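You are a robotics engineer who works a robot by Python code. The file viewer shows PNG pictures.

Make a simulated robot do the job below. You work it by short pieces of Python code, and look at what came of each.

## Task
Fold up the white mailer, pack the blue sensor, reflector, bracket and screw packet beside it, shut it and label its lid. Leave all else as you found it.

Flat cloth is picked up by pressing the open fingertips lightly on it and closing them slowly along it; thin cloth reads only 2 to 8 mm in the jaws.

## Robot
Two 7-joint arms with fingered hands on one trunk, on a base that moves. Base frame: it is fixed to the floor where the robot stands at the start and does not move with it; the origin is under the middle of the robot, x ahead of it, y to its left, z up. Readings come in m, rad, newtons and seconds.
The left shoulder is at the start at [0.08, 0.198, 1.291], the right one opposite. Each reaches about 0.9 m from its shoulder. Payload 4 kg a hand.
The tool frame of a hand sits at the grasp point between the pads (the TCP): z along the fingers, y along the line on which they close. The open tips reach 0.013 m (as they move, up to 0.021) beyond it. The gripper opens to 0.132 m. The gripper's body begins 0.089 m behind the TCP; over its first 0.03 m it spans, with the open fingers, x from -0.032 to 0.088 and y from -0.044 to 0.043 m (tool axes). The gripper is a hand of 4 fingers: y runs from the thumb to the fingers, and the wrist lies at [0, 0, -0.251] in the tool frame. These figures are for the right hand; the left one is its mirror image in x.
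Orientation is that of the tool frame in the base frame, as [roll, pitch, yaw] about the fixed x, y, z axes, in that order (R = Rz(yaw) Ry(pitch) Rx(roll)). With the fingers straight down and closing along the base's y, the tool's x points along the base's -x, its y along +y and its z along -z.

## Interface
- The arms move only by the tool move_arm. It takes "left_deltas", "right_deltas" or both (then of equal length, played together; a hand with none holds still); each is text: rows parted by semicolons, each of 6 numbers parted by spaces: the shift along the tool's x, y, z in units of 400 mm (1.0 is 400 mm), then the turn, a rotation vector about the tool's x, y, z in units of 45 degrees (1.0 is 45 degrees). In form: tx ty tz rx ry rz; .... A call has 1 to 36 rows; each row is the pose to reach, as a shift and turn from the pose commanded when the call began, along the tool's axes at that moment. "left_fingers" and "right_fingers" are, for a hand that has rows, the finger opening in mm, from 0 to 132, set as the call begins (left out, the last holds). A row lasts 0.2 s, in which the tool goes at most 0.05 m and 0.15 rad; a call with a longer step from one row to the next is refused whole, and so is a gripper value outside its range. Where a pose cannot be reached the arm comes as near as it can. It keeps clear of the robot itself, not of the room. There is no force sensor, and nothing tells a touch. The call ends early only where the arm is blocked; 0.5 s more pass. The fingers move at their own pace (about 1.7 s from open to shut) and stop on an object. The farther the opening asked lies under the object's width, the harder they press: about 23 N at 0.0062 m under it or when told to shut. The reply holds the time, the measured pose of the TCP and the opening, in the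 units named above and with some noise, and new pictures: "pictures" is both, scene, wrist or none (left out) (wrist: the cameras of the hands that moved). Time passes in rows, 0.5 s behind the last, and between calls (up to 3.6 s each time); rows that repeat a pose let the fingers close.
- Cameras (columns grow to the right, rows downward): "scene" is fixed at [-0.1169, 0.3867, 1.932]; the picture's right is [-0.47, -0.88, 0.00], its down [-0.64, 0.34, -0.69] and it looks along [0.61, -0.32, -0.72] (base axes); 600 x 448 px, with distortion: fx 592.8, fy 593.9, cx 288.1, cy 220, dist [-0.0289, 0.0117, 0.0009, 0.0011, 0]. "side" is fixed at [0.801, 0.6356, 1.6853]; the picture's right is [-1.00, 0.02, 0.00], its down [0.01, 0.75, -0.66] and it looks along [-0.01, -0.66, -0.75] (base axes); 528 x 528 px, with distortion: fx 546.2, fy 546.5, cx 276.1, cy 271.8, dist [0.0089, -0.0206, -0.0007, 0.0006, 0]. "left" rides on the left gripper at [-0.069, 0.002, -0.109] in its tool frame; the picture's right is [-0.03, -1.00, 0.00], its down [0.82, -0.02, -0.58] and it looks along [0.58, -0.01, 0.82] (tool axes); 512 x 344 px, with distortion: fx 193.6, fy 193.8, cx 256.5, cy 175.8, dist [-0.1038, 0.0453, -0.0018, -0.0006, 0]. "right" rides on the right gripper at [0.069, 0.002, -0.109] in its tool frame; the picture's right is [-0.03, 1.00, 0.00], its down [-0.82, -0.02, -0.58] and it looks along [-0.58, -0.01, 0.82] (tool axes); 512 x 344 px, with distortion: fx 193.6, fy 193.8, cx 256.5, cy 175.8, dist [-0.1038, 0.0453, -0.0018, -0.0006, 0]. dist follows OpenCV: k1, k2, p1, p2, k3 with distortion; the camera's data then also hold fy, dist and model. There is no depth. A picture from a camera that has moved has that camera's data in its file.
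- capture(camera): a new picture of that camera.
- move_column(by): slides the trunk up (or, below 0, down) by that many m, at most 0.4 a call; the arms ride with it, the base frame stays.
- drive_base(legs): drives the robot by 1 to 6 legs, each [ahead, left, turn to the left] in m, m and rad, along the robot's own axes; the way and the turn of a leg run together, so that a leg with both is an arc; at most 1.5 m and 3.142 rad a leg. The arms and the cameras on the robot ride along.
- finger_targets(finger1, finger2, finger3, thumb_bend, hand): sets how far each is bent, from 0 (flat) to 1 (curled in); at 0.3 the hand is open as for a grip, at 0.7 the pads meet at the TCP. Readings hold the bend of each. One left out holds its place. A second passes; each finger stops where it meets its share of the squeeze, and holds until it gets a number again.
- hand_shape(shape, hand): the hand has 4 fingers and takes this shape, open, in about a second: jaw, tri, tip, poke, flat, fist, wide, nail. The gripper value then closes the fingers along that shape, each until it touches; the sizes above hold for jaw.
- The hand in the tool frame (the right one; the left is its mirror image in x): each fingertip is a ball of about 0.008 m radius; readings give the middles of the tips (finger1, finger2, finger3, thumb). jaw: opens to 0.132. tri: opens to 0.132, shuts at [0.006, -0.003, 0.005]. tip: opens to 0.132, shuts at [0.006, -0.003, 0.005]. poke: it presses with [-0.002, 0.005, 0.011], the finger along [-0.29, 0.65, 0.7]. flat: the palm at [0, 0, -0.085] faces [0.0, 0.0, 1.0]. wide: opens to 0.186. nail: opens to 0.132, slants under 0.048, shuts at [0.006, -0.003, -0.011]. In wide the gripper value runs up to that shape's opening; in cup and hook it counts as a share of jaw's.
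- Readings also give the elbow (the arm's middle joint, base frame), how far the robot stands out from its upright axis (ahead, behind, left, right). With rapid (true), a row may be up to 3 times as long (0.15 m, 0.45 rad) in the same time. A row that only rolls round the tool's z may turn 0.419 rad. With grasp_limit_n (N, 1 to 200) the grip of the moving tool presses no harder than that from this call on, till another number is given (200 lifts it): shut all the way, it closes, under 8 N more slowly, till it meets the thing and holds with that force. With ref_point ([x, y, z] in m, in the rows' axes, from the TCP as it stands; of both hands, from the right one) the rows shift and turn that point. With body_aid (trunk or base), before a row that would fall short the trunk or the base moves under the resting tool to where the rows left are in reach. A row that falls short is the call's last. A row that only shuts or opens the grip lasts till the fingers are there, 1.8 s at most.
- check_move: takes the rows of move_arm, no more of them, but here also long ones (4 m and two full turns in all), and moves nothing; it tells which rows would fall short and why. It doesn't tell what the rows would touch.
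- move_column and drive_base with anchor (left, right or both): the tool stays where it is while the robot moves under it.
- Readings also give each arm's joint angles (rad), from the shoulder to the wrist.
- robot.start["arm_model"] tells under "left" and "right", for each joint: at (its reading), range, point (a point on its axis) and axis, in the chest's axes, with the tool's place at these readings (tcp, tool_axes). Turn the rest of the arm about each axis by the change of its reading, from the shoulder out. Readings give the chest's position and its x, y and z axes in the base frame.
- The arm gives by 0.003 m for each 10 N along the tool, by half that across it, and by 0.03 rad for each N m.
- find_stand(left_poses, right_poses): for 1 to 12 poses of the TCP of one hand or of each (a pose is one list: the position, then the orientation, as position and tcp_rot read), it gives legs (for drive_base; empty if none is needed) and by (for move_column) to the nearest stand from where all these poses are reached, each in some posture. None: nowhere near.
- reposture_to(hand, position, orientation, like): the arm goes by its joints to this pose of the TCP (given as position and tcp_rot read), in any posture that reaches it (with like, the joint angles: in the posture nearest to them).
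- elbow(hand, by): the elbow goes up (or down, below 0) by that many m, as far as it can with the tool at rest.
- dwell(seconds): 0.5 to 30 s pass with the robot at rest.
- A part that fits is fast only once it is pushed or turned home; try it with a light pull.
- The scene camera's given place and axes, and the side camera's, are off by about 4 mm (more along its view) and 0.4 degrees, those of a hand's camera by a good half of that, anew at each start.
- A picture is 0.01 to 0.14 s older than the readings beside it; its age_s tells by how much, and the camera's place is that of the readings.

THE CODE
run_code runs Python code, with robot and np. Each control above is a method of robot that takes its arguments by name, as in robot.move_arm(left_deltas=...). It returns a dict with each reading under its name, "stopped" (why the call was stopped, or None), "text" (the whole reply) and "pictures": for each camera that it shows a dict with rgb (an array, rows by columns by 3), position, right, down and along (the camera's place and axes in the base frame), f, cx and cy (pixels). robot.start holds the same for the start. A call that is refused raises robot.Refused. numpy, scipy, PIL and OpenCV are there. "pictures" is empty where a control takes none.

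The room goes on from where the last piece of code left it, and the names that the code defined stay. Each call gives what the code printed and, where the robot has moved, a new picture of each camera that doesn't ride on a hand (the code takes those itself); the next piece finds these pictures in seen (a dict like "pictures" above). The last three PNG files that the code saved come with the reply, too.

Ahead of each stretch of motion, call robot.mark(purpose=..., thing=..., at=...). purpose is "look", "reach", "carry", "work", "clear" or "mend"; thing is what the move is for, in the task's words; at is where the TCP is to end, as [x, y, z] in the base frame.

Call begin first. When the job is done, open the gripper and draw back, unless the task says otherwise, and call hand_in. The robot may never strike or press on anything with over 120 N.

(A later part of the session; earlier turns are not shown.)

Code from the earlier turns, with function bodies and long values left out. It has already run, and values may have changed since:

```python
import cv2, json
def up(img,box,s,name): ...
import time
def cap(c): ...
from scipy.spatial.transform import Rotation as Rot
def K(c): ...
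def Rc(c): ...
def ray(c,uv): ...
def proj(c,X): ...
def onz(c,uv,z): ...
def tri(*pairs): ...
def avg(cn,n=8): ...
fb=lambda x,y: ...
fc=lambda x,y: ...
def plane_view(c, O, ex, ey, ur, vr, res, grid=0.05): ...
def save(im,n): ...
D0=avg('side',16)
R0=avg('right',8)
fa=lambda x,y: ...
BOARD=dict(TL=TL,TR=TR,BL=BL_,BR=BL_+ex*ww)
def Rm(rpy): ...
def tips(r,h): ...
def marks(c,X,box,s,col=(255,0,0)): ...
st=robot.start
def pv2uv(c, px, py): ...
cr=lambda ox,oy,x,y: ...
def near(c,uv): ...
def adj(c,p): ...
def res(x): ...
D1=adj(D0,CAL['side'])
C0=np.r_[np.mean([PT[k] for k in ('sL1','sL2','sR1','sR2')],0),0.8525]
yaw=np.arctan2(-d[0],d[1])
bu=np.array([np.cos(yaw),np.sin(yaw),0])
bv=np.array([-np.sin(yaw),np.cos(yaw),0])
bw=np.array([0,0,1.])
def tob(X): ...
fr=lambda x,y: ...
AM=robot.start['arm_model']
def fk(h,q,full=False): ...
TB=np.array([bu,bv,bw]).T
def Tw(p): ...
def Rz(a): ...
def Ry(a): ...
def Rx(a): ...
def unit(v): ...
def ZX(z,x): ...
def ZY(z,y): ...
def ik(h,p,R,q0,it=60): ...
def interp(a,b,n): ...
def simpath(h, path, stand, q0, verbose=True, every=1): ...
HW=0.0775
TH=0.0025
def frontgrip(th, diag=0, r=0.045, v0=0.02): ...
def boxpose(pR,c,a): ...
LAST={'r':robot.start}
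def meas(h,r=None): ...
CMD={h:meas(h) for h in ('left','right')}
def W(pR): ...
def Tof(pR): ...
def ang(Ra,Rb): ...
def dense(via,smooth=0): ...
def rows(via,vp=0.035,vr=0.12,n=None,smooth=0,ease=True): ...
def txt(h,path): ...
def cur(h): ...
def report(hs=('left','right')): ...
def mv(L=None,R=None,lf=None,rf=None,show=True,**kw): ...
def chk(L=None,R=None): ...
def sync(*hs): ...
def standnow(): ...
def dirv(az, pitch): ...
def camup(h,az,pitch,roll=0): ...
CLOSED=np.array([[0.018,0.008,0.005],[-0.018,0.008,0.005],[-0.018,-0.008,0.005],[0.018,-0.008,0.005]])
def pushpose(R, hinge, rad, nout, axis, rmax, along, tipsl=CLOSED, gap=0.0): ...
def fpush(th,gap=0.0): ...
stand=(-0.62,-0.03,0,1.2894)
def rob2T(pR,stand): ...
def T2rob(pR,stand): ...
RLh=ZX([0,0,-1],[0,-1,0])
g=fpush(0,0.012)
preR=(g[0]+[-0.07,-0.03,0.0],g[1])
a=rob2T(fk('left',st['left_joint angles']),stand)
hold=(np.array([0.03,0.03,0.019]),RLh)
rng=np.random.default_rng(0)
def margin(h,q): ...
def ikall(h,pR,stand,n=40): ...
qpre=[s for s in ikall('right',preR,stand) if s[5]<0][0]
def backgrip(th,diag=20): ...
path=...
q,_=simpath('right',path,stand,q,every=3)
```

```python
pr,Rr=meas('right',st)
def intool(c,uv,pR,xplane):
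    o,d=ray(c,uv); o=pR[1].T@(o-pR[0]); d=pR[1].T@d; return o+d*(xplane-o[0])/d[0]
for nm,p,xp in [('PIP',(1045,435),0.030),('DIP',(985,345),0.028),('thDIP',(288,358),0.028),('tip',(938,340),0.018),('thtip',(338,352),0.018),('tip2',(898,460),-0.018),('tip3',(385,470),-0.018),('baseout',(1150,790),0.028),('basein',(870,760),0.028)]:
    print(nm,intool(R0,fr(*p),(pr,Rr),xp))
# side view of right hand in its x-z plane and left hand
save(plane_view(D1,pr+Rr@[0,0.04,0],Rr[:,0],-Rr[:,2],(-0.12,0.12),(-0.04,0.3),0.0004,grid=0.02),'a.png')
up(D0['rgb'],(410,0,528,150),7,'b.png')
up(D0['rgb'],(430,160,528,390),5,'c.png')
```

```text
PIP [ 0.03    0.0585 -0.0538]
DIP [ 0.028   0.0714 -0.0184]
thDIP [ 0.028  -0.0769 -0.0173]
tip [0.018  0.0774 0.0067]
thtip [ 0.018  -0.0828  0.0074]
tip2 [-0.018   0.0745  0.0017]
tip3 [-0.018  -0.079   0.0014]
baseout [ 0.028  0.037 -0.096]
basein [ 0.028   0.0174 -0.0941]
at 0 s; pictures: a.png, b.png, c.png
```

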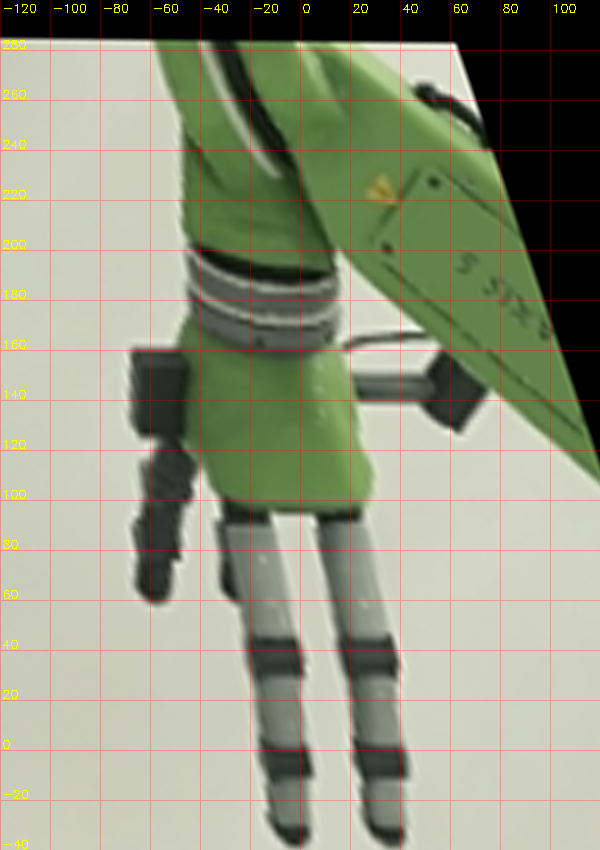

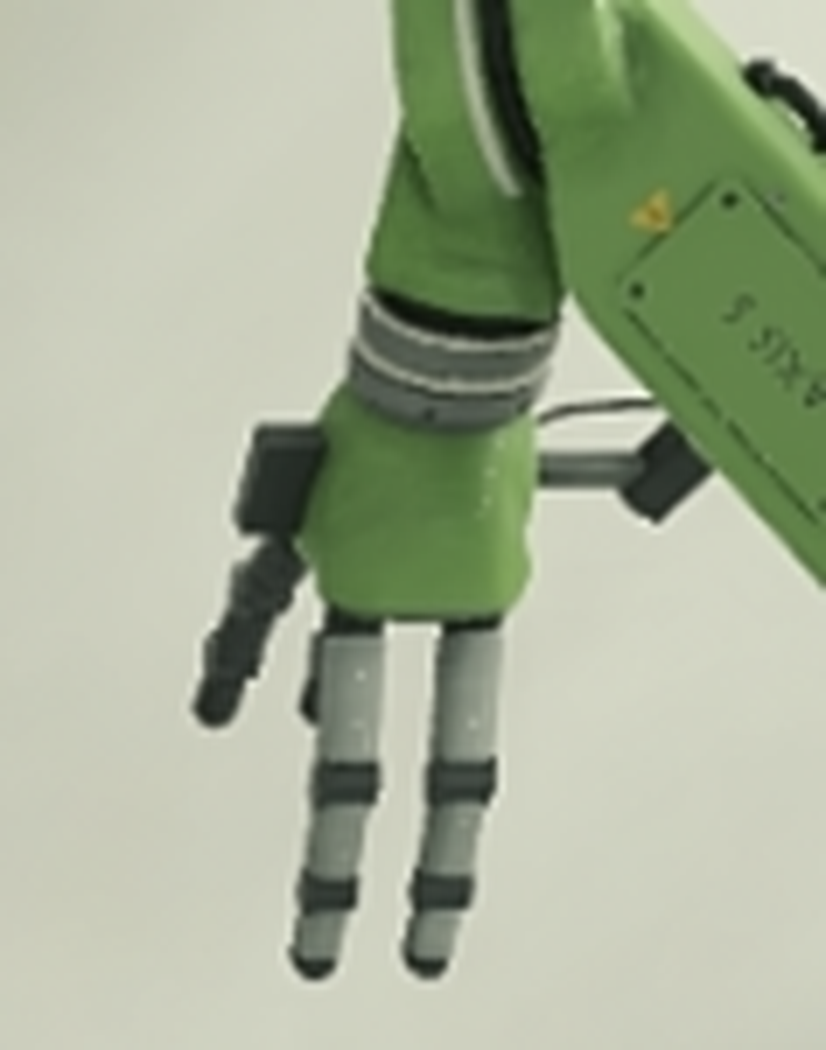

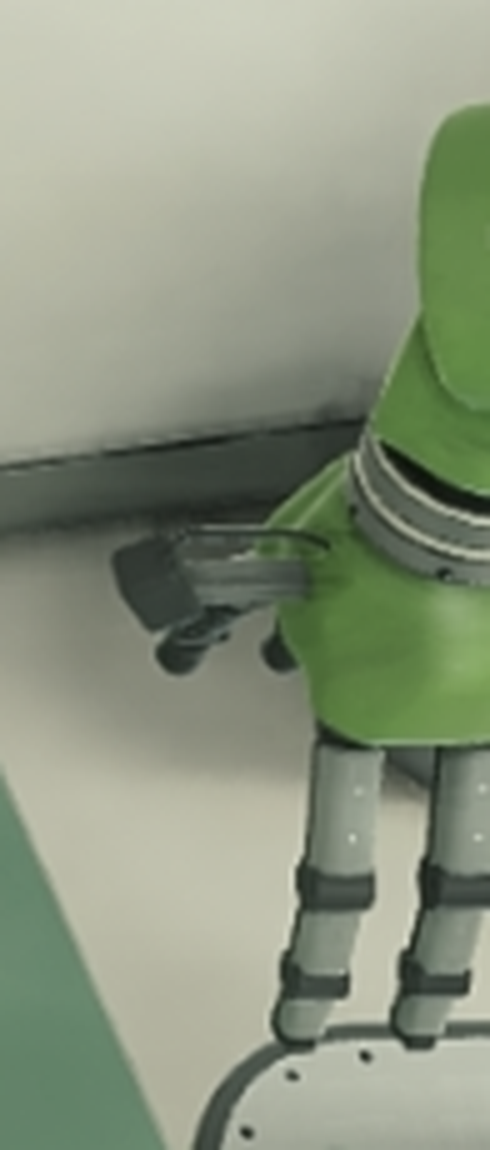

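```python
def rodr(a,t):
    Kx=np.array([[0,-a[2],a[1]],[a[2],0,-a[0]],[-a[1],a[0],0]]); return np.eye(3)+np.sin(t)*Kx+(1-np.cos(t))*Kx@Kx
AMP={h:(np.array([unit(a) for a in AM[h]['axis']]),np.array(AM[h]['point']),np.array(AM[h]['at']),np.array(AM[h]['tcp']),Rot.from_matrix(np.array(AM[h]['tool_axes']).T).as_matrix()) for h in AM}
def fk(h,q,full=False):
    A,Pp,at,tcp,ta=AMP[h]; R=np.eye(3); t=np.zeros(3); pts=np.zeros((7,3));axs=np.zeros((7,3))
    for i in range(7):
        pts[i]=R@Pp[i]+t;axs[i]=R@A[i]; Ri=rodr(A[i],q[i]-at[i]); t=t+R@(Pp[i]-Ri@Pp[i]); R=R@Ri
    return (R@tcp+t,R@ta,pts,axs) if full else (R@tcp+t,R@ta)
def logR(M):
    return cv2.Rodrigues(M)[0][:,0]
def ik(h,p,R,q0,it=40,ns=6):
    lim=np.array(AM[h]['range']); q=np.array(q0,float)
    for i in range(it):
        pc,Rc_,pts,axs=fk(h,q,True)
        e=np.r_[p-pc,0.25*logR(R@Rc_.T)]
        if np.linalg.norm(e)<2e-4 and i>=ns: break
        J=np.vstack([np.cross(axs,pc-pts).T,0.25*axs.T])
        g=0.01*(1/(q-lim[:,0]+0.1)**2-1/(lim[:,1]-q+0.1)**2) if i<ns else np.zeros(7)
        for k in range(3):
            Ji=J.T@np.linalg.inv(J@J.T+2e-5*np.eye(6)); dq=Ji@e
            if k==0: dq+=np.clip((np.eye(7)-Ji@J)@g,-0.05,0.05)
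            bad=((q<=lim[:,0]+0.021)&(dq<0))|((q>=lim[:,1]-0.021)&(dq>0))
            if not bad.any(): break
            J[:,bad]=0
        dq*=min(1,0.3/np.abs(dq).max().clip(1e-9))
        q=np.clip(q+dq,lim[:,0]+0.02,lim[:,1]-0.02)
    return q,np.linalg.norm(e)
def fingerchain(gap):
    yt=gap/2+0.008; zt=0.005+0.008*(1-((yt-0.041)/0.033)**2)
    b=np.array([0.027,-0.097]); d=np.array([yt,zt-0.023]); L1,L2=0.054,0.040
    D=min(np.linalg.norm(d-b),L1+L2-1e-4); e=unit(d-b); a=(L1**2-L2**2+D*D)/(2*D); hgt=np.sqrt(max(L1**2-a*a,0))
    return [b,b+e*a+np.array([e[1],-e[0]])*hgt,d,np.array([yt,zt])]
def handsph(h,gap):
    ch=fingerchain(gap); S=[]
    for x in (0.018,-0.018):
        for sy in (1,-1):
            S.append([x,sy*ch[3][0],ch[3][1],0.008,0])
            for k,(r,n) in enumerate([(0.011,6),(0.010,5),(0.008,3)]):
                for s in np.arange(n)/n: p=ch[k]+(ch[k+1]-ch[k])*s; S.append([x,sy*p[0],p[1],r,1 if k==2 else 2])
    for x in (-0.018,0,0.018):
        for y in (-0.028,0,0.028):
            for z in (-0.101,-0.125): S.append([x,y,z,0.016,3])
    S+=[[0.073,0,-0.112,0.019,4],[0.048,0,-0.122,0.01,4]]
    for z in np.arange(-0.15,-0.26,-0.025): S.append([0,0,z,0.038 if z>-0.19 else 0.048,5])
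    S=np.array(S)
    if h=='left': S[:,0]*=-1
    return S
HS={}
def hand(h,pR,gap):
    k=(h,round(gap,3))
    if k not in HS: HS[k]=handsph(h,gap)
    S=HS[k]; return S[:,:3]@pR[1].T+pR[0],S[:,3],S[:,4]
HV=0.1175;HH=0.079;ROLL=0.007
def panels(a,c=(0,0),rot=0):
    g=lambda k:a.get(k,0); out={}
    def fr_(par,o,ax,t):
        Rr=rodr(np.array(ax,float),np.radians(t)); o=np.array([o[0],o[1],0.]); return (par[0]@Rr,par[1]+par[0]@(o-Rr@o))
    def add(n,f,pts): out[n]=np.c_[np.array(pts,float),np.zeros(len(pts))]@f[0].T+f[1]
    rect=lambda u0,u1,v0,v1:[(u0,v0),(u1,v0),(u1,v1),(u0,v1)]
    b=(Rz(rot),np.array([c[0],c[1],-TH/2])); add('base',b,rect(-HW,HW,-HV,HV))
    F=fr_(b,(-HW,0),(0,1,0),g('F')); add('F',F,rect(-0.156,-HW,-0.115,0.115))
    B=fr_(b,(HW,0),(0,-1,0),g('B')); add('B',B,rect(HW,0.156,-0.115,0.115))
    Ld=fr_(B,(0.156,0),(0,-1,0),g('lid')); add('lid',Ld,rect(0.156,0.304,-0.108,0.108))
    Tk=fr_(Ld,(0.304,0),(0,-1,0),g('tuck')); add('tuck',Tk,[(0.304,-0.103),(0.362,-0.103),(0.377,-0.088),(0.377,0.088),(0.362,0.103),(0.304,0.103)])
    for s,n in ((1,'L'),(-1,'R')):
        ax=(s,0,0)
        for par,su,nm in ((F,-1,'eF'),(B,1,'eB')):
            add(nm+n,fr_(par,(0,s*0.115),ax,g(nm+n)),[(su*u,s*v) for u,v in [(0.0795,0.115),(0.153,0.115),(0.150,0.165),(0.137,0.1885),(0.0795,0.1885)]])
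        add('d'+n,fr_(Ld,(0,s*0.108),ax,g('d'+n)),[(u,s*v) for u,v in [(0.157,0.108),(0.298,0.108),(0.274,0.178),(0.219,0.178),(0.19,0.157),(0.168,0.133)]])
        O=fr_(b,(0,s*HV),ax,g('o'+n)); add('o'+n,O,rect(-0.0775,0.0775,s*HV,s*0.197))
        St=fr_(O,(0,s*0.197),ax,g('i'+n)/2); I=fr_(St,(0,s*0.204),ax,g('i'+n)/2)
        add('i'+n,I,[(-0.075,s*0.204),(0.075,s*0.204),(0.071,s*0.282),(-0.071,s*0.282)])
    return out
def dpoly(X,Pg):
    n=unit(np.cross(Pg[1]-Pg[0],Pg[2]-Pg[1])); E=np.roll(Pg,-1,0)-Pg
    Dd=X[:,None]-Pg[None]; t=np.clip((Dd*E).sum(2)/(E*E).sum(1),0,1); de=np.linalg.norm(Dd-t[...,None]*E,axis=2).min(1)
    ins=(np.cross(E[None],Dd)@n>=0).all(1); return np.where(ins,np.abs(Dd[:,0]@n),de)
ENV={'table':np.array([[-0.122,-0.229,-0.0025],[0.551,-0.255,-0.0025],[0.6,1.0,-0.0025],[-0.074,1.0,-0.0025]]),
 'tfront':np.array([[-0.122,-0.229,-0.0025],[-0.074,1.0,-0.0025],[-0.074,1.0,-0.04],[-0.122,-0.229,-0.04]]),
 'board':tob(np.array([BOARD[k] for k in ('BL','BR','TR','TL')])),
 'wall':np.array([[-1,-0.412,-1],[0.62,-0.475,-1],[0.62,-0.475,1],[-1,-0.412,1.]]),
 'bwall':np.array([[0.57,-0.475,-1],[0.62,1,-1],[0.62,1,1],[0.57,-0.475,1.]])}
PART=['tip','dist','fing','palm','cam','wrist']
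def clear(h,pR,gap,pan,lim=0.012):
    X,r,k=hand(h,pR,gap); o=[]
    for n,Pg in {**pan,**ENV}.items():
        d=dpoly(X,Pg)-r-(TH/2 if n in pan else 0); i=d.argmin()
        if d[i]<lim: o.append('%s/%s %.0f'%(n,PART[int(k[i])],d[i]*1000))
    return o
def hh(pL,gL,pR,gR):
    X,r,k=hand('left',pL,gL);Y,s,m=hand('right',pR,gR); d=np.linalg.norm(X[:,None]-Y[None],axis=2)-r[:,None]-s[None]; i,j=np.unravel_index(d.argmin(),d.shape)
    return '%s-%s %.0f'%(PART[int(k[i])],PART[int(m[j])],d.min()*1000)
def score(h,path,stand,q0):
    q=q0; m=9; s6=9; dmax=0
    for i,pR in enumerate(path):
        q1,e=ik(h,*T2rob(pR,stand),q)
        if e>2e-3: return -1-e,q1
        m=min(m,margin(h,q1).min()); s6=min(s6,abs(q1[5])); q=q1
    return min(m,(s6-0.3)*0.5),q
def backgrip(th,diag=30,cam=1,r=0.042,v0=-0.158):
    Rw=Ry(-th); hinge=np.array([HW,0,-TH/2]); R0_=Rz(diag)@ZX([0,1,0],[cam,0,0])
    return hinge+Rw@np.array([r,v0,0]),Rw@R0_
for diag,cam in ((30,1),(45,-1)):
  for t in (0,60,90,125): print(diag,cam,t,clear('right',boxpose(backgrip(t,diag,cam),(-0.015,0.04),-85),0.0025,panels({'B':t,'F':90},(-0.015,0.04),-85),0.02))
t0=time.time()
for sv in (-0.03,0.08):
 for cz in (1.2,1.29):
  for rot in (-75,-90):
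   for diag,cam in ((30,1),(45,-1)):
    stand=(-0.62,sv,0,cz); path=[boxpose(backgrip(t,diag,cam),(-0.015,0.04),rot) for t in range(0,126,25)]
    sols=[s for s in ikall('right',path[0],stand,14) if s[5]<0]
    print(sv,cz,rot,diag,cam,[(round(score('right',path,stand,s)[0],2),np.round(s,1)) for s in sols[:2]])
print(time.time()-t0)
```

```text
30 1 0 ['eBR/tip -0', 'oR/tip 16']
30 1 60 ['eBR/dist -0', 'oR/tip 16']
30 1 90 ['eBR/dist -0', 'oR/tip 14']
30 1 125 ['eBR/dist -0', 'oR/tip 5', 'iR/fing 6']
45 -1 0 ['B/tip 19', 'eBR/tip -0', 'oR/tip 18', 'tfront/tip 20']
45 -1 60 ['B/tip 19', 'eBR/tip -0', 'oR/tip 18']
45 -1 90 ['B/tip 19', 'eBR/tip -0', 'oR/tip 16']
45 -1 125 ['B/tip 19', 'eBR/dist -0', 'oR/tip 6', 'iR/fing 16']
-0.03 1.2 -75 30 1 [(np.float64(0.38), array([ 0.3, -0.7,  0.7,  1.5,  1.9, -1.3,  1.9]))]
-0.03 1.2 -75 45 -1 [(np.float64(0.45), array([ 0.4, -0.3,  0.3,  1.6,  2.1, -1.7, -1. ]))]
-0.03 1.2 -90 30 1 [(np.float64(0.07), array([-0.1, -0.5, -0.1,  2.2,  1.8, -0.4,  1.6]))]
-0.03 1.2 -90 45 -1 [(np.float64(0.3), array([ 0.2, -0.8,  0.7,  1.6,  1.9, -1.1, -1.4]))]
-0.03 1.29 -75 30 1 [(np.float64(0.27), array([ 0.3, -0.3, -0. ,  1.6,  2.1, -1.3,  1.7]))]
-0.03 1.29 -75 45 -1 [(np.float64(0.51), array([ 0.4, -0.3,  0.4,  1.1,  2.1, -1.7, -1.3]))]
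-0.03 1.29 -90 30 1 [(np.float64(-0.02), array([-0.1, -0.8,  0.6,  1.4,  2.5, -0.6,  0.9]))]
-0.03 1.29 -90 45 -1 [(np.float64(0.29), array([ 0.2, -0.6,  0.5,  1.4,  2.1, -1.1, -1.6]))]
0.08 1.2 -75 30 1 [(np.float64(0.34), array([ 0.7, -0.5,  0.6,  1.4,  2.1, -1.7,  2.1]))]
0.08 1.2 -75 45 -1 [(np.float64(0.35), array([ 0.7, -0.2,  0.5,  1.3,  2.3, -2.1, -0.8]))]
0.08 1.2 -90 30 1 [(np.float64(0.28), array([ 0.5, -0.6,  0.1,  2. ,  1.9, -1.2,  1.9]))]
0.08 1.2 -90 45 -1 [(np.float64(0.35), array([ 0.6, -0.5,  0.4,  1.7,  2.1, -1.7, -1. ]))]
0.08 1.29 -75 30 1 [(np.float64(0.27), array([ 0.7,  0.1, -0.4,  1.7,  2.1, -1.7,  1.9]))]
0.08 1.29 -75 45 -1 [(np.float64(0.45), array([ 0.7,  0. ,  0.2,  1.1,  2.3, -2.1, -1.1]))]
0.08 1.29 -90 30 1 [(np.float64(0.2), array([ 0.5, -0.7,  0.6,  1.3,  2.1, -1.3,  1.5]))]
0.08 1.29 -90 45 -1 [(np.float64(0.41), array([ 0.6, -0.4,  0.3,  1.4,  2.1, -1.7, -1.3]))]
6.533053398132324
at 0 s; pictures: none, as the robot has not moved
```

```python
stand=(-0.60,0.03,0,1.2894)
def fpush(th,gap=0.0):
    R=camup('right',50,np.interp(th,[0,40,125,150],[15,22,38,45]))
    return pushpose(R,np.array([-HW,0,-TH/2]),Ry(th)@[-1,0,0],Ry(th)@[0,0,-1],np.array([0,1.,0]),np.interp(th,[0,40],[0.072,0.068]),-0.04,gap=gap)
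hold=(np.array([0.03,0.03,0.0205]),RLh)
for t in (-10,0,20,45,70,90,110,130): print(t,np.round(fpush(t)[0],3),clear('right',fpush(t),0,panels({'F':max(t,0)})),hh(hold,0.06,fpush(t),0),clear('left',hold,0.06,panels({'F':max(t,0)}),0.02))
g=fpush(-10); preR=(g[0]+[-0.07,-0.02,0.0],g[1])
sols=ikall('right',preR,stand); print(np.round(sols,2)); qpre=[s for s in sols if s[5]<0][0]
q,_=simpath('right',[preR]+[fpush(t) for t in range(0,131,10)],stand,qpre,every=3)
a=rob2T(fk('left',st['left_joint angles']),stand)
q,_=simpath('left',rows([a,hold]),stand,st['left_joint angles'],every=5)
prr=T2rob(preR,stand); print(prr[0]+[0,0,1.2894])
def turnpose(s):
    return np.interp(s,[0,0.15,0.45,1],[0,-0.04,-0.04,-0.015]),np.interp(s,[0,0.15,0.45,1],[0,-0.04,-0.035,0.04]),np.interp(s,[0,0.15,1],[0,-8,-85])
for s in np.linspace(0,1,21):
    cu,cv_,a=turnpose(s); pn=panels({'F':90},(cu,cv_),a); Pts=np.vstack(list(pn.values()))
    print('%.2f board %.3f wall %.3f'%(s,min(dpoly(np.array([[0.106,0.237,0],[0.2,0.252,0],[0.3,0.267,0]]),Pg).min() for Pg in pn.values()),dpoly(Pts,ENV['wall']).min()),end=' | ')
```

```text
-10 [-0.135 -0.04  -0.037] ['F/fing -12', 'eFR/fing -7', 'table/fing 5', 'tfront/tip 0'] tip-tip 112 ['base/tip -0', 'B/tip 4', 'table/tip 2']
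0 [-0.143 -0.04  -0.027] ['F/fing -11', 'eFR/fing 1', 'table/tip 11', 'tfront/tip 9'] tip-tip 118 ['base/tip -0', 'B/tip 4', 'table/tip 2']
20 [-0.148 -0.04  -0.005] ['F/fing -10', 'eFR/fing 4'] fing-tip 119 ['base/tip -0', 'B/tip 4', 'table/tip 2']
45 [-0.14 -0.04  0.02] ['F/fing -11', 'eFR/fing 9'] fing-tip 103 ['base/tip -0', 'B/tip 4', 'table/tip 2']
70 [-0.122 -0.04   0.042] ['F/fing -1'] fing-tip 83 ['base/tip -0', 'B/tip 4', 'table/tip 2']
90 [-0.102 -0.04   0.054] ['F/tip 0'] fing-tip 63 ['base/tip -0', 'B/tip 4', 'table/tip 2']
110 [-0.078 -0.04   0.054] ['F/tip 0'] fing-tip 45 ['base/tip -0', 'F/fing 20', 'B/tip 4', 'table/tip 2']
130 [-0.062 -0.04   0.05 ] ['F/tip -0'] fing-tip 34 ['base/tip -0', 'F/fing -2', 'B/tip 4', 'table/tip 2']
[[ 0.46 -0.69  0.46  1.56  1.81 -1.53  0.27]]
0 [-0.205 -0.06  -0.037] e0.0000 [ 0.46 -0.67  0.43  1.57  1.81 -1.53  0.27] elb [-0.62 -0.12  0.13] wr [-0.36 -0.25  0.03]
3 [-0.148 -0.04  -0.005] e0.0000 [ 0.25 -0.59  0.48  1.62  1.61 -1.33  0.47] elb [-0.6  -0.15  0.13] wr [-0.3  -0.22  0.07]
6 [-0.137 -0.04   0.024] e0.0000 [ 0.2  -0.59  0.54  1.73  1.46 -1.39  0.72] elb [-0.59 -0.15  0.13] wr [-0.28 -0.22  0.13]
9 [-0.113 -0.04   0.049] e0.0000 [ 0.15 -0.52  0.61  1.75  1.33 -1.49  0.96] elb [-0.55 -0.16  0.13] wr [-0.25 -0.21  0.17]
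12 [-0.078 -0.04   0.054] e0.0000 [ 0.1  -0.39  0.64  1.66  1.24 -1.59  1.12] elb [-0.51 -0.17  0.13] wr [-0.21 -0.2   0.2 ]
14 [-0.062 -0.04   0.05 ] e0.0000 [ 0.07 -0.31  0.66  1.6   1.18 -1.65  1.2 ] elb [-0.48 -0.17  0.13] wr [-0.19 -0.19  0.21]
0 [-0.153  0.146  0.097] e0.0001 [-0.22 -0.48  1.58  0.93  1.94  2.75 -2.49] elb [-0.44  0.21  0.24] wr [-0.15  0.15  0.35]
5 [-0.082  0.101  0.067] e0.0000 [-0.28 -0.04  1.21  0.79  2.11  2.57 -1.68] elb [-0.37  0.18  0.24] wr [-0.08  0.1   0.32]
10 [-0.011  0.056  0.038] e0.0000 [-0.33  0.44  0.64  0.78  2.26  2.36 -0.9 ] elb [-0.3   0.15  0.24] wr [-0.01  0.06  0.29]
14 [0.03  0.03  0.021] e0.0000 [-0.35  0.77  0.25  0.7   2.4   2.14 -0.39] elb [-0.26  0.13  0.26] wr [0.03 0.03 0.27]
[ 0.395  -0.09    0.8156]
0.00 board 0.033 wall 0.166 | 0.05 board 0.035 wall 0.154 | 0.10 board 0.036 wall 0.137 | 0.15 board 0.037 wall 0.121 | 0.20 board 0.023 wall 0.120 | 0.25 board 0.024 wall 0.120 | 0.30 board 0.027 wall 0.122 | 0.35 board 0.028 wall 0.126 | 0.40 board 0.027 wall 0.126 | 0.45 board 0.024 wall 0.116 | 0.50 board 0.014 wall 0.113 | 0.55 board 0.008 wall 0.109 | 0.60 board 0.026 wall 0.101 | 0.65 board 0.042 wall 0.093 | 0.70 board 0.051 wall 0.088 | 0.75 board 0.053 wall 0.085 | 0.80 board 0.064 wall 0.084 | 0.85 board 0.079 wall 0.086 | 0.90 board 0.094 wall 0.090 | 0.95 board 0.103 wall 0.096 | 1.00 board 0.108 wall 0.105 |
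at 0 s; pictures: none, as the robot has not moved
```

```python
def touch(h,pR,gap,Pg,nout,want=0.0):
    p,R=pR; p=p+nout*0.04
    for i in range(30):
        X,r,k=hand(h,(p,R),gap); d=(dpoly(X,Pg)-r-TH/2).min()-want
        if abs(d)<1e-4: break
        p=p-nout*d
    return p,R
def fpush(th,gap=0.0):
    R=camup('right',45,np.interp(th,[0,40,125,150],[10,20,38,45])); nout=Ry(th)@[0,0,-1]
    pR=pushpose(R,np.array([-HW,0,-TH/2]),Ry(th)@[-1,0,0],nout,np.array([0,1.,0]),np.interp(th,[0,40],[0.070,0.068]),-0.035)
    return touch('right',pR,0,panels({'F':th})['F'],nout,gap)
hold=(np.array([0.034,0.03,0.0205]),RLh)
for t in (0,20,45,70,90,110,125): print(t,np.round(fpush(t)[0],3),clear('right',fpush(t),0,panels({'F':max(t,0)})),hh(hold,0.056,fpush(t),0),clear('left',hold,0.056,panels({'F':max(t,0)}),0.02))
s0=standnow()
ready_rob=(np.array([0.37,-0.15,0.96-1.2894]),camup('right',45,25))
ready=rob2T(ready_rob,s0)
sols=[s for s in ikall('right',ready,s0) if s[5]<0]; print(np.round(sols,2)); qr=sols[0]
q0=np.array(st['right_joint angles'])
for s in np.linspace(0,1,9):
    pR=rob2T(fk('right',q0+(qr-q0)*s),s0); print(np.round(pR[0],3),clear('right',pR,0.1,panels({}),0.08))
```

```text
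0 [-0.143 -0.035 -0.041] ['F/fing 0', 'eFR/fing 8', 'tfront/tip 9'] tip-tip 126 ['base/tip -0', 'B/tip 2', 'table/tip 2']
20 [-0.151 -0.035 -0.015] ['F/fing 0'] fing-tip 128 ['base/tip -0', 'B/tip 2', 'table/tip 2']
45 [-0.145 -0.035  0.015] ['F/fing 0'] fing-tip 112 ['base/tip -0', 'B/tip 2', 'table/tip 2']
70 [-0.123 -0.035  0.042] ['F/tip 0'] fing-tip 85 ['base/tip -0', 'B/tip 2', 'table/tip 2']
90 [-0.102 -0.035  0.054] ['F/tip -0'] fing-tip 65 ['base/tip -0', 'B/tip 2', 'table/tip 2']
110 [-0.079 -0.035  0.054] ['F/tip 0'] fing-tip 46 ['base/tip -0', 'B/tip 2', 'table/tip 2']
125 [-0.065 -0.035  0.051] ['F/tip 0'] fing-tip 36 ['base/tip -0', 'F/fing 7', 'B/tip 2', 'table/tip 2']
[[ 0.72 -0.82  0.58  2.13  1.81 -2.02  1.  ]]
[-0.336 -0.101  0.099] []
[-0.403 -0.194  0.102] []
[-0.418 -0.269  0.161] []
[-0.377 -0.294  0.244] []
[-0.299 -0.25   0.311] []
[-0.218 -0.145  0.333] []
[-0.171 -0.006  0.296] []
[-0.184  0.13   0.211] []
[-0.259  0.223  0.108] []
at 0 s; pictures: none, as the robot has not moved
```

```python
def repost(h,pR,like):
    p,R=W(pR); r=robot.reposture_to(hand=h,position=[float(v) for v in p],orientation=[float(v) for v in Rot.from_matrix(R).as_euler('xyz')],like=[float(v) for v in like])
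    LAST['r']=r; CMD[h]=(p,R); print(r['stopped'],r['clock']); report([h]); return r
def mark(purpose,thing,pT): robot.mark(purpose=purpose,thing=thing,at=[round(float(v),3) for v in Tw(pT)])
def legto(su,sv,hd):
    s=standnow(); x,y,th=LAST['r']['robot x, y, heading']; tg=Tw([su,sv,0]); phi=np.radians(hd)+yaw-th
    d=Rz(-np.degrees(th+phi/2))@np.array([tg[0]-x,tg[1]-y,0]); k=1/np.sinc(phi/2/np.pi)
    return [float(d[0]*k),float(d[1]*k),float(phi)]
def drive(legs,**kw):
    r=robot.drive_base(legs=legs,**kw); LAST['r']=r; sync('left','right'); print(r['stopped'],r['clock'],np.round(standnow(),3),r['stands out']); report(); return r
mark('reach','white mailer, front wall',fpush(0)[0])
try:
    r=repost('right',ready,qr)
    print(r['text'])
    if not r['stopped']:
        lg=legto(-0.60,0.03,0); print(lg); drive([lg])
except robot.Refused as e: print('refused',e)
```

```text
refused it found no way there; nothing moved
at 0 s; pictures: scene, side
```

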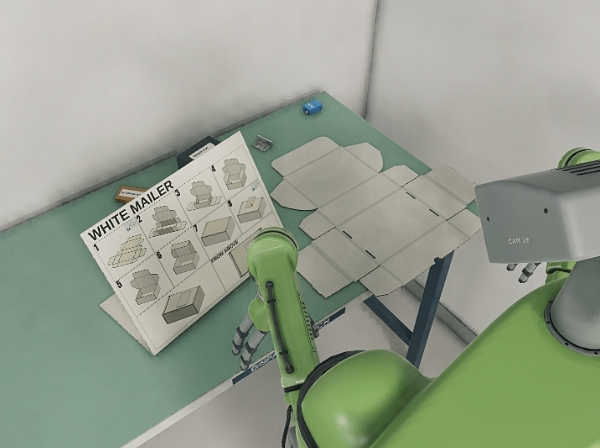

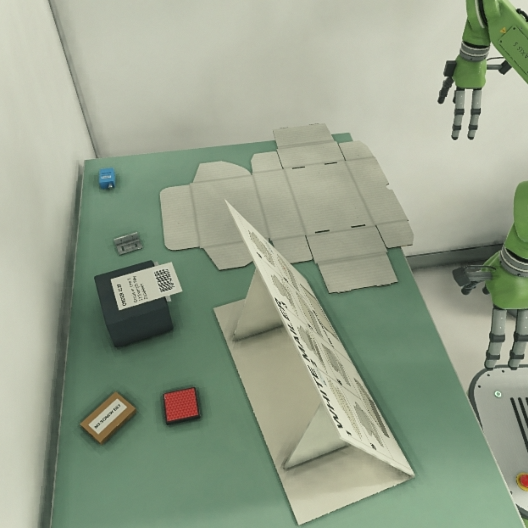

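```python
def jdev(h,q0,q1):
    a=fk(h,q0)[0];b=fk(h,q1)[0]; Pp=np.array([fk(h,q0+(q1-q0)*s)[0] for s in np.linspace(0,1,21)])
    t=np.clip((Pp-a)@(b-a)/((b-a)@(b-a)),0,1); return np.linalg.norm(Pp-a-t[:,None]*(b-a),axis=1).max(),min(a[2],b[2])-Pp[:,2].min(),Pp[:,0].max()
for pos in [(0.40,-0.10,0.82),(0.42,-0.15,0.93),(0.45,-0.2,0.97),(0.48,-0.2,1.02),(0.45,-0.12,1.05)]:
  for az,pt in ((45,10),(30,10),(45,30)):
    rd=rob2T((np.array(pos)-[0,0,1.2894],camup('right',az,pt)),s0)
    sols=[s for s in ikall('right',rd,s0,16) if s[5]<0]
    if sols: print(pos,az,pt,np.round(sols[0],2),np.round(jdev('right',q0,sols[0]),3))
print(chk(R=rows([cur('right'),ready])))
```

```text
(0.4, -0.1, 0.82) 45 10 [ 0.49 -0.71  0.47  1.5   1.91 -1.47  0.16] [0.175 0.    0.538]
(0.4, -0.1, 0.82) 30 10 [ 0.25 -0.69  0.14  1.79  1.91 -0.89 -0.07] [0.147 0.    0.505]
(0.4, -0.1, 0.82) 45 30 [ 0.33 -0.65  0.29  1.92  1.4  -1.38  0.62] [ 0.211 -0.     0.555]
(0.42, -0.15, 0.93) 45 10 [ 0.66 -0.73  0.61  1.74  1.93 -1.75  0.61] [ 0.217 -0.     0.531]
(0.42, -0.15, 0.93) 30 10 [ 0.54 -0.84  0.44  1.97  1.72 -1.27  0.45] [0.174 0.    0.5  ]
(0.42, -0.15, 0.93) 45 30 [ 0.52 -0.71  0.64  1.96  1.57 -1.83  0.99] [0.287 0.    0.55 ]
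(0.45, -0.2, 0.97) 45 10 [ 0.74 -0.58  0.68  1.68  2.   -1.9   0.82] [0.27  0.007 0.54 ]
(0.45, -0.2, 0.97) 30 10 [ 0.68 -0.65  0.42  2.01  1.74 -1.49  0.72] [0.229 0.011 0.514]
(0.45, -0.2, 0.97) 45 30 [ 0.63 -0.63  0.87  1.76  1.71 -2.04  1.14] [0.336 0.001 0.559]
(0.48, -0.2, 1.02) 45 10 [ 0.67 -0.3   0.36  1.95  1.96 -1.87  1.06] [0.317 0.005 0.552]
(0.48, -0.2, 1.02) 30 10 [ 0.6  -0.47  0.31  2.16  1.64 -1.48  0.96] [0.28  0.006 0.532]
(0.48, -0.2, 1.02) 45 30 [ 0.57 -0.24  0.5   2.02  1.8  -2.19  1.49] [0.384 0.    0.563]
(0.45, -0.12, 1.05) 45 10 [ 0.46 -0.45  0.32  2.25  1.76 -1.67  1.1 ] [0.308 0.004 0.537]
(0.45, -0.12, 1.05) 30 10 [ 0.29 -0.7   0.39  2.34  1.33 -1.19  1.02] [0.267 0.006 0.519]
(0.45, -0.12, 1.05) 45 30 [ 0.34 -0.47  0.67  2.17  1.59 -2.05  1.57] [0.386 0.    0.548]
right hand would fall short: row 3, 4, 5, 6, 7, 8, 9, 10, 11, 12, 13, 14, 15, 16, 17, 18, 19, 20, 21, 22, 23 (row 3: joint 3, 6 at its end (1 is at the shoulder); short by 0.011 m and 0.07 rad; the last pose is in reach with the trunk moved by -0.1 m; with body_aid the robot looks for a place from which the rows are in reach)
right fingertips at the last pose, as now bent (base frame): [[0.432, -0.192, 0.975], [0.422, -0.202, 0.943], [0.317, -0.098, 0.942], [0.327, -0.087, 0.975]]
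at 0 s; pictures: scene, side
```

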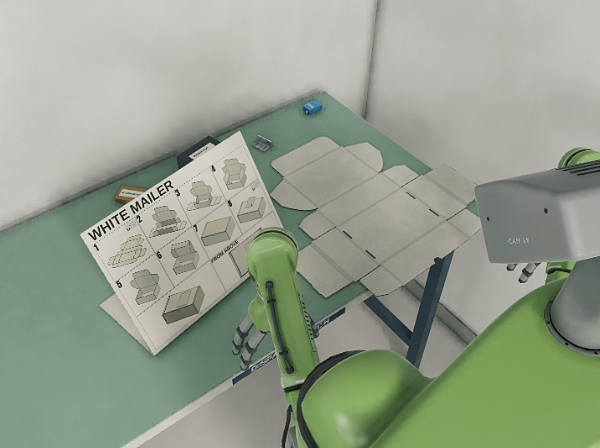

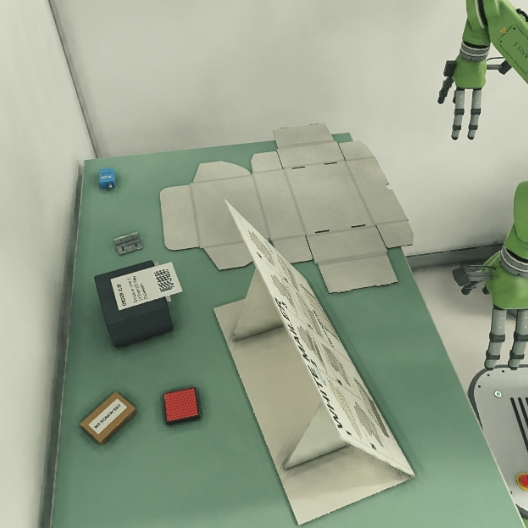

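```python
def fs(h,poses,stand):
    s=standnow(); s=(s[0],s[1],s[2],stand[3]); P_=[]
    for pR in poses:
        p,R=W(rob2T(T2rob(pR,stand),s)); P_.append([float(v) for v in np.r_[p,Rot.from_matrix(R).as_euler('xyz')]])
    r=robot.find_stand(**{h+'_poses':P_}); return r['text'].replace('\n',' ')
g=fpush(0,0.008); preR=(g[0]+[-0.06,-0.02,0.0],g[1])
print(fs('right',[ready],s0))
for nm,p in [('pre',preR)]+[('f%d'%t,fpush(t)) for t in (0,60,120)]+[('b%d'%t,boxpose(backgrip(t,45,-1),(-0.015,0.04),-85)) for t in (0,60,120)]:
    print(nm,fs('right',[p],stand))
print(fs('left',[hold],stand))
```

```text
legs: [] by: -0.1
pre legs: [[0.0, -0.075, 0.0]] by: 0.0
f0 legs: [] by: 0.0
f60 legs: [] by: 0.0
f120 legs: [] by: 0.0
b0 legs: [] by: 0.0
b60 legs: [] by: 0.0
b120 legs: [] by: 0.0
legs: [[0.15, 0.0, 0.0]] by: 0.0
at 0 s; pictures: scene, side
```

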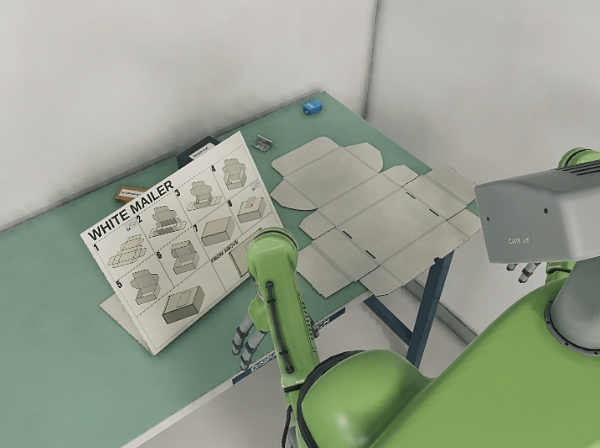

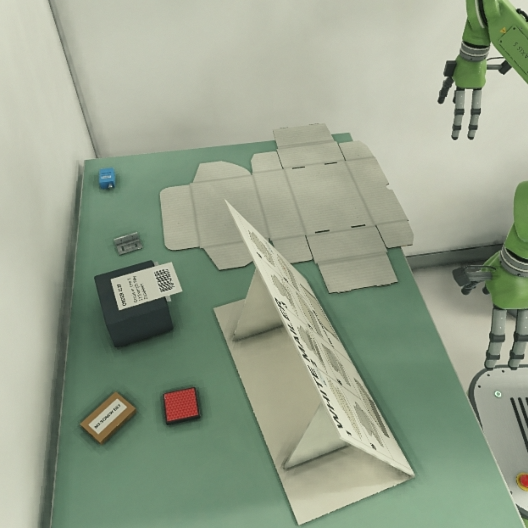

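```python
def relpath(path,stand): 
    s=standnow(); return [rob2T(T2rob(p,stand),s) for p in path]
a=rob2T(T2rob(cur('left'),s0),stand)
print(chk(L=relpath(rows([a,(hold[0]+[0,0,0.04],hold[1]),hold]),stand)))
t0=time.time()
for z in (0.85,0.95,1.05,1.15):
    print('wrist z',z)
    for x in (0.4,0.3,0.25,0.2,0.15):
        line=''
        for y in (-0.05,-0.12,-0.2,-0.25,-0.3,-0.35,-0.42):
            az=np.degrees(np.arctan2(y+0.198,x-0.078))+45
            R_=camup('right',az,30); p=np.array([x,y,z-1.2894])+0.251*R_[:,2]
            line+=' '+('ok' if fs('right',[rob2T((p,R_),s0)],s0).strip()=='legs: [] by: 0.0' else '--')
        print(x,line)
print(time.time()-t0)
```

```text
every row is in reach
left fingertips at the last pose, as now bent (base frame): [[0.561, 0.019, 0.868], [0.561, -0.017, 0.868], [0.709, -0.017, 0.868], [0.709, 0.019, 0.868]]
wrist z 0.85
0.4  -- -- -- -- -- -- --
0.3  ok ok ok ok ok ok --
0.25  ok ok ok ok ok ok --
0.2  ok ok ok -- -- ok ok
0.15  ok ok ok -- -- ok ok
wrist z 0.95
0.4  ok ok ok ok ok ok ok
0.3  ok ok ok ok ok ok ok
0.25  ok ok ok -- -- ok ok
0.2  ok ok ok -- -- ok ok
0.15  ok ok ok -- -- ok ok
wrist z 1.05
0.4  ok ok ok ok ok ok ok
0.3  ok ok ok ok ok ok ok
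0.25  ok ok ok -- ok ok ok
0.2  ok ok ok -- -- ok ok
0.15  ok ok ok -- -- ok ok
wrist z 1.15
0.4  -- ok ok ok ok ok ok
0.3  -- ok ok ok ok ok ok
0.25  -- ok ok ok ok ok ok
0.2  -- ok -- -- -- ok ok
0.15  -- -- -- -- -- ok ok
31.90991234779358
at 0 s; pictures: scene, side
```

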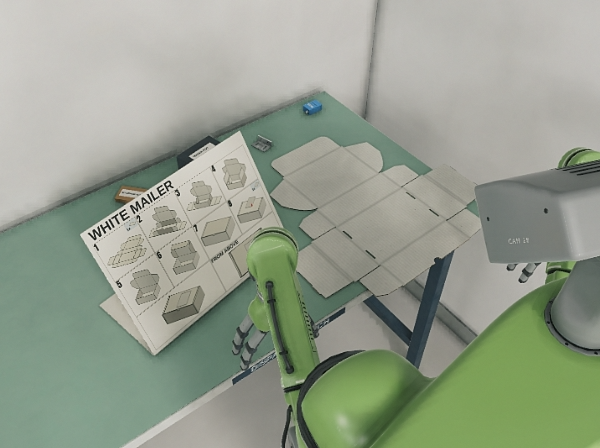

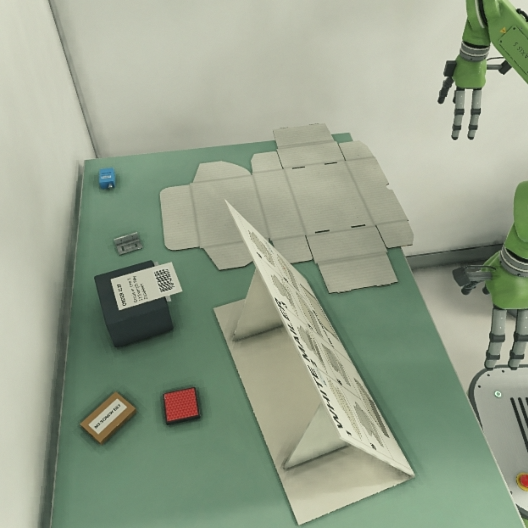

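```python
stand=(-0.60,-0.04,0,1.2894)
ready=rob2T((np.array([0.40,-0.04,0.82-1.2894]),camup('right',38,10)),s0)
print(fs('right',[ready],s0),'|',fs('right',[preR]+[fpush(t) for t in (0,60,120)]+[boxpose(backgrip(t,45,-1),(-0.015,0.04),-85) for t in (0,60,120)],stand))
sols=[s for s in ikall('right',ready,s0) if s[5]<0]; print(np.round(sols,2)); qr=sols[0]; print(jdev('right',q0,qr))
for s in np.linspace(0,1,13):
    pR=rob2T(fk('right',q0+(qr-q0)*s),s0); print(np.round(pR[0],3),clear('right',pR,0.132,panels({}),0.06),hh(cur('left'),0.132,pR,0.132))
print(clear('right',rob2T(T2rob(ready,s0),stand),0.132,panels({}),0.08),clear('left',rob2T(T2rob(cur('left'),s0),stand),0.132,panels({}),0.1))
```

```text
legs: [] by: 0.0 | legs: [] by: 0.0
[[-0.04 -0.66  0.17  1.75  1.9  -0.72 -0.11]]
(np.float64(0.1737405958650113), np.float64(1.6653345369377348e-16), np.float64(0.5382153219114445))
[-0.336 -0.101  0.099] [] dist-dist 440
[-0.355 -0.124  0.066] [] tip-fing 466
[-0.361 -0.15   0.045] [] fing-wrist 446
[-0.351 -0.173  0.035] [] fing-wrist 408
[-0.324 -0.186  0.032] [] fing-wrist 372
[-0.283 -0.184  0.032] [] fing-wrist 338
[-0.234 -0.161  0.032] ['F/fing 50', 'eFR/tip 39', 'table/tip 55', 'tfront/tip 55'] dist-wrist 308
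[-0.186 -0.116  0.03 ] ['base/tip 46', 'F/tip 31', 'eFR/tip 40', 'oR/tip 54', 'table/tip 33', 'tfront/tip 33'] dist-wrist 283
[-0.145 -0.049  0.024] ['base/tip 20', 'F/tip 18', 'eFR/tip 39', 'table/tip 21', 'tfront/fing 25'] tip-wrist 264
[-0.122  0.036  0.014] ['base/tip 3', 'F/tip 1', 'eFL/fing 4', 'oL/tip 11', 'table/tip 4', 'tfront/fing 7'] tip-wrist 252
[-0.123  0.133 -0.   ] ['base/tip 44', 'F/tip 0', 'eFL/fing 11', 'oL/tip 23', 'iL/tip 24', 'table/tip 0', 'tfront/tip -6'] tip-fing 187
[-0.152  0.233 -0.016] ['F/fing 32', 'eFL/dist -9', 'oL/tip 47', 'table/tip 19', 'tfront/tip 19'] tip-tip 116
[-0.21   0.326 -0.032] ['table/tip 59', 'tfront/tip 57'] tip-tip 114
['base/tip 65', 'F/tip 14', 'eFR/dist 4', 'oR/tip 63', 'table/tip 25', 'tfront/tip 22'] ['F/tip 88', 'eFL/tip 88', 'table/tip 94', 'tfront/tip 94']
at 0 s; pictures: scene, side
```

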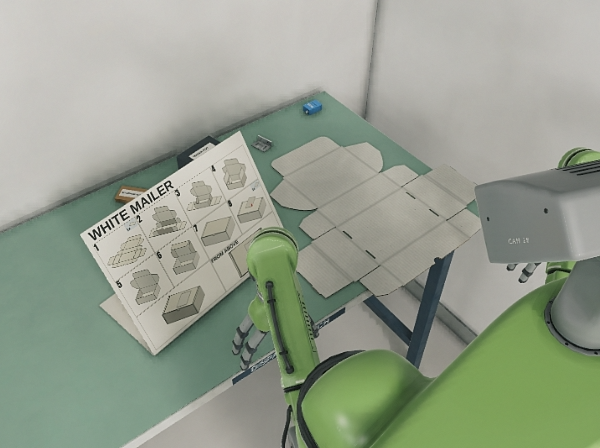

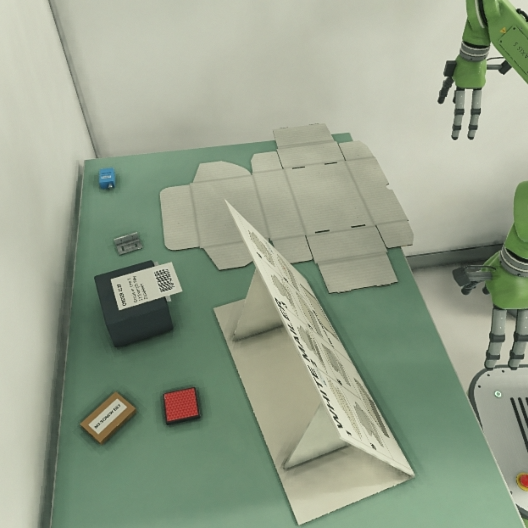

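```python
from scipy.interpolate import CubicSpline
def jpath(h,qs,stand,n=80):
    cs=CubicSpline(np.linspace(0,1,len(qs)),np.array(qs),bc_type='natural')
    return [rob2T(fk(h,cs(s)),stand) for s in np.linspace(0,1,n)]
ready=rob2T((np.array([0.40,-0.05,0.84-1.2894]),camup('right',42,12)),s0)
qr=[s for s in ikall('right',ready,s0) if s[5]<0][0]; print(np.round(qr,2))
for qm in ([0.15,-0.75,0.45,1.95,1.9,0.6,-0.2],[0.1,-0.8,0.5,1.85,1.9,0.5,-0.2]):
    pth=jpath('right',[q0,np.array(qm),qr],s0); pth[0]=cur('right'); pth[-1]=ready
    rw=rows(pth,vp=0.045,vr=0.14); print(len(rw))
    for pR in rw[::3]: print(np.round(pR[0],3),clear('right',pR,0.0,panels({}),0.06))
    print(chk(R=rw[:36]))
```

```text
[ 0.13 -0.66  0.16  1.85  1.74 -0.98  0.16]
30
[-0.339 -0.102  0.089] []
[-0.352 -0.115  0.046] []
[-0.347 -0.127  0.028] []
[-0.323 -0.126  0.032] []
[-0.284 -0.103  0.051] []
[-0.24  -0.054  0.076] []
[-0.202  0.019  0.097] []
[-0.177  0.111  0.1  ] []
[-0.173  0.209  0.072] ['eFL/tip 55']
[-0.198  0.295  0.01 ] []
right hand would fall short: row 16, 17, 18, 19, 20, 21, 22, 23, 24, 25, 26, 27, 28, 29, 30 (row 16: the arm would meet the robot's body; short by 0.005 m and 0.035 rad; the last pose is in reach with the trunk moved by 0.05 m; with body_aid the robot looks for a place from which the rows are in reach)
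right fingertips at the last pose, as now bent (base frame): [[0.457, -0.097, 0.858], [0.452, -0.102, 0.822], [0.352, 0.007, 0.822], [0.358, 0.013, 0.857]]
30
[-0.339 -0.102  0.089] []
[-0.353 -0.112  0.043] []
[-0.347 -0.123  0.02 ] []
[-0.322 -0.121  0.016] []
[-0.282 -0.099  0.025] []
[-0.238 -0.05   0.04 ] []
[-0.202  0.024  0.056] ['F/tip 46']
[-0.181  0.117  0.064] ['F/tip 42', 'eFL/tip 43']
[-0.181  0.214  0.052] ['eFL/tip 47']
[-0.2    0.297  0.007] []
right hand would fall short: row 16, 17, 18, 19, 20, 21, 22, 23, 24, 25, 26, 27, 28, 29, 30 (row 16: the arm would meet the robot's body; short by 0.025 m and 0.14 rad; the last pose is in reach with the trunk moved by 0.05 m; with body_aid the robot looks for a place from which the rows are in reach)
right fingertips at the last pose, as now bent (base frame): [[0.457, -0.097, 0.858], [0.452, -0.102, 0.822], [0.352, 0.007, 0.822], [0.358, 0.013, 0.857]]
at 0 s; pictures: scene, side
```

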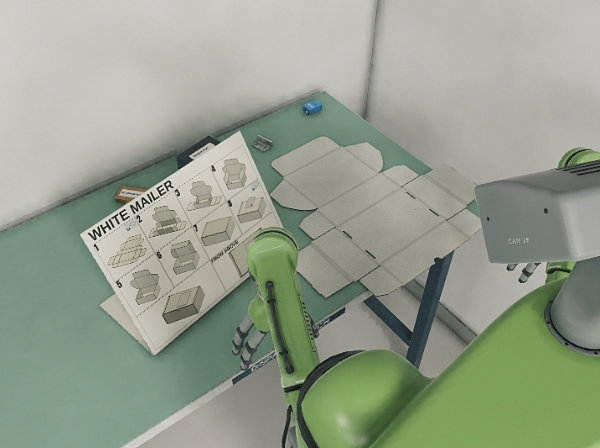

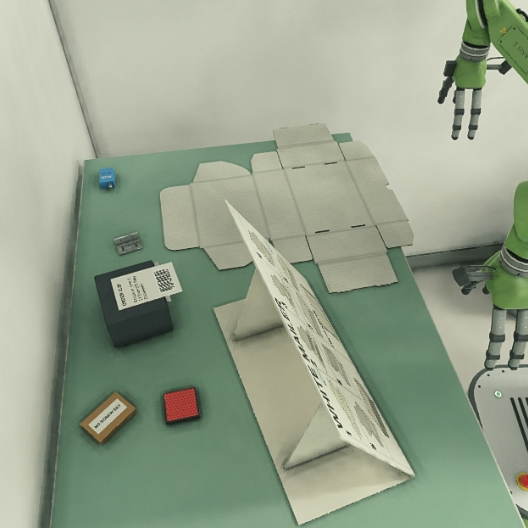

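```python
ready=rob2T((np.array([0.40,-0.02,0.84-1.2894]),camup('right',45,12)),s0)
qr=[s for s in ikall('right',ready,s0) if s[5]<0][0]; print(np.round(qr,2))
for qm in ([-0.02,-0.6,0.45,1.75,1.9,0.8,-0.2],[-0.05,-0.55,0.3,1.85,1.9,0.9,-0.2]):
    pth=jpath('right',[q0,np.array(qm),qr],s0); pth[0]=cur('right'); pth[-1]=ready
    rw=rows(pth,vp=0.045,vr=0.14); print(len(rw))
    for pR in rw[::3]: print(np.round(pR[0],3),clear('right',pR,0.0,panels({}),0.06),hh(cur('left'),0.132,pR,0))
    print(chk(R=rw[:36]))
```

```text
[-0.02 -0.71  0.3   1.76  1.73 -0.87  0.13]
30
[-0.336 -0.1    0.089] [] dist-fing 472
[-0.331 -0.102  0.039] [] fing-wrist 428
[-0.31  -0.103  0.01 ] [] fing-wrist 350
[-0.274 -0.093 -0.   ] [] fing-wrist 284
[-0.229 -0.063  0.003] ['F/fing 43'] fing-wrist 238
[-0.184 -0.011  0.016] ['F/tip 6', 'table/tip 50', 'tfront/tip 50'] dist-wrist 215
[-0.15   0.063  0.032] ['base/tip 56', 'F/tip 4', 'eFL/fing 24', 'table/tip 28', 'tfront/tip 28'] tip-wrist 212
[-0.134  0.151  0.043] ['base/tip 58', 'F/fing 28', 'eFL/tip 15', 'oL/tip 49', 'table/tip 28', 'tfront/tip 28'] tip-palm 187
[-0.145  0.243  0.035] ['eFL/fing 41', 'table/tip 34', 'tfront/tip 34'] tip-fing 119
[-0.187  0.325  0.002] [] tip-tip 89
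right hand would fall short: row 25, 26, 27, 28, 29, 30 (row 25: joint 5 at its end (1 is at the shoulder); short by 0.01 m and 1.955 rad; another posture of the arm reaches the last pose; with body_aid the robot looks for a place from which the rows are in reach)
right fingertips at the last pose, as now bent (base frame): [[0.46, -0.064, 0.858], [0.454, -0.069, 0.822], [0.349, 0.035, 0.822], [0.355, 0.04, 0.857]]
30
[-0.335 -0.1    0.087] [] dist-fing 471
[-0.326 -0.094  0.03 ] [] fing-wrist 419
[-0.307 -0.087 -0.005] [] fing-wrist 336
[-0.276 -0.072 -0.019] [] fing-wrist 269
[-0.237 -0.042 -0.016] ['F/fing 42'] dist-wrist 226
[-0.196  0.007 -0.   ] ['F/tip 21', 'eFL/fing 52'] dist-wrist 211
[-0.163  0.075  0.02 ] ['F/tip -2', 'eFL/fing 16', 'table/tip 37', 'tfront/tip 37'] tip-wrist 212
[-0.145  0.158  0.035] ['F/tip 34', 'eFL/tip 7', 'oL/tip 56', 'table/tip 32', 'tfront/tip 32'] tip-fing 185
[-0.152  0.246  0.031] ['eFL/tip 46', 'table/tip 39', 'tfront/tip 39'] tip-fing 119
[-0.188  0.326  0.001] [] tip-tip 89
right hand would fall short: row 25, 26, 27, 28, 29, 30 (row 25: joint 5 at its end (1 is at the shoulder); short by 0.01 m and 1.955 rad; another posture of the arm reaches the last pose; with body_aid the robot looks for a place from which the rows are in reach)
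right fingertips at the last pose, as now bent (base frame): [[0.46, -0.064, 0.858], [0.454, -0.069, 0.822], [0.349, 0.035, 0.822], [0.355, 0.04, 0.857]]
at 0 s; pictures: scene, side
```

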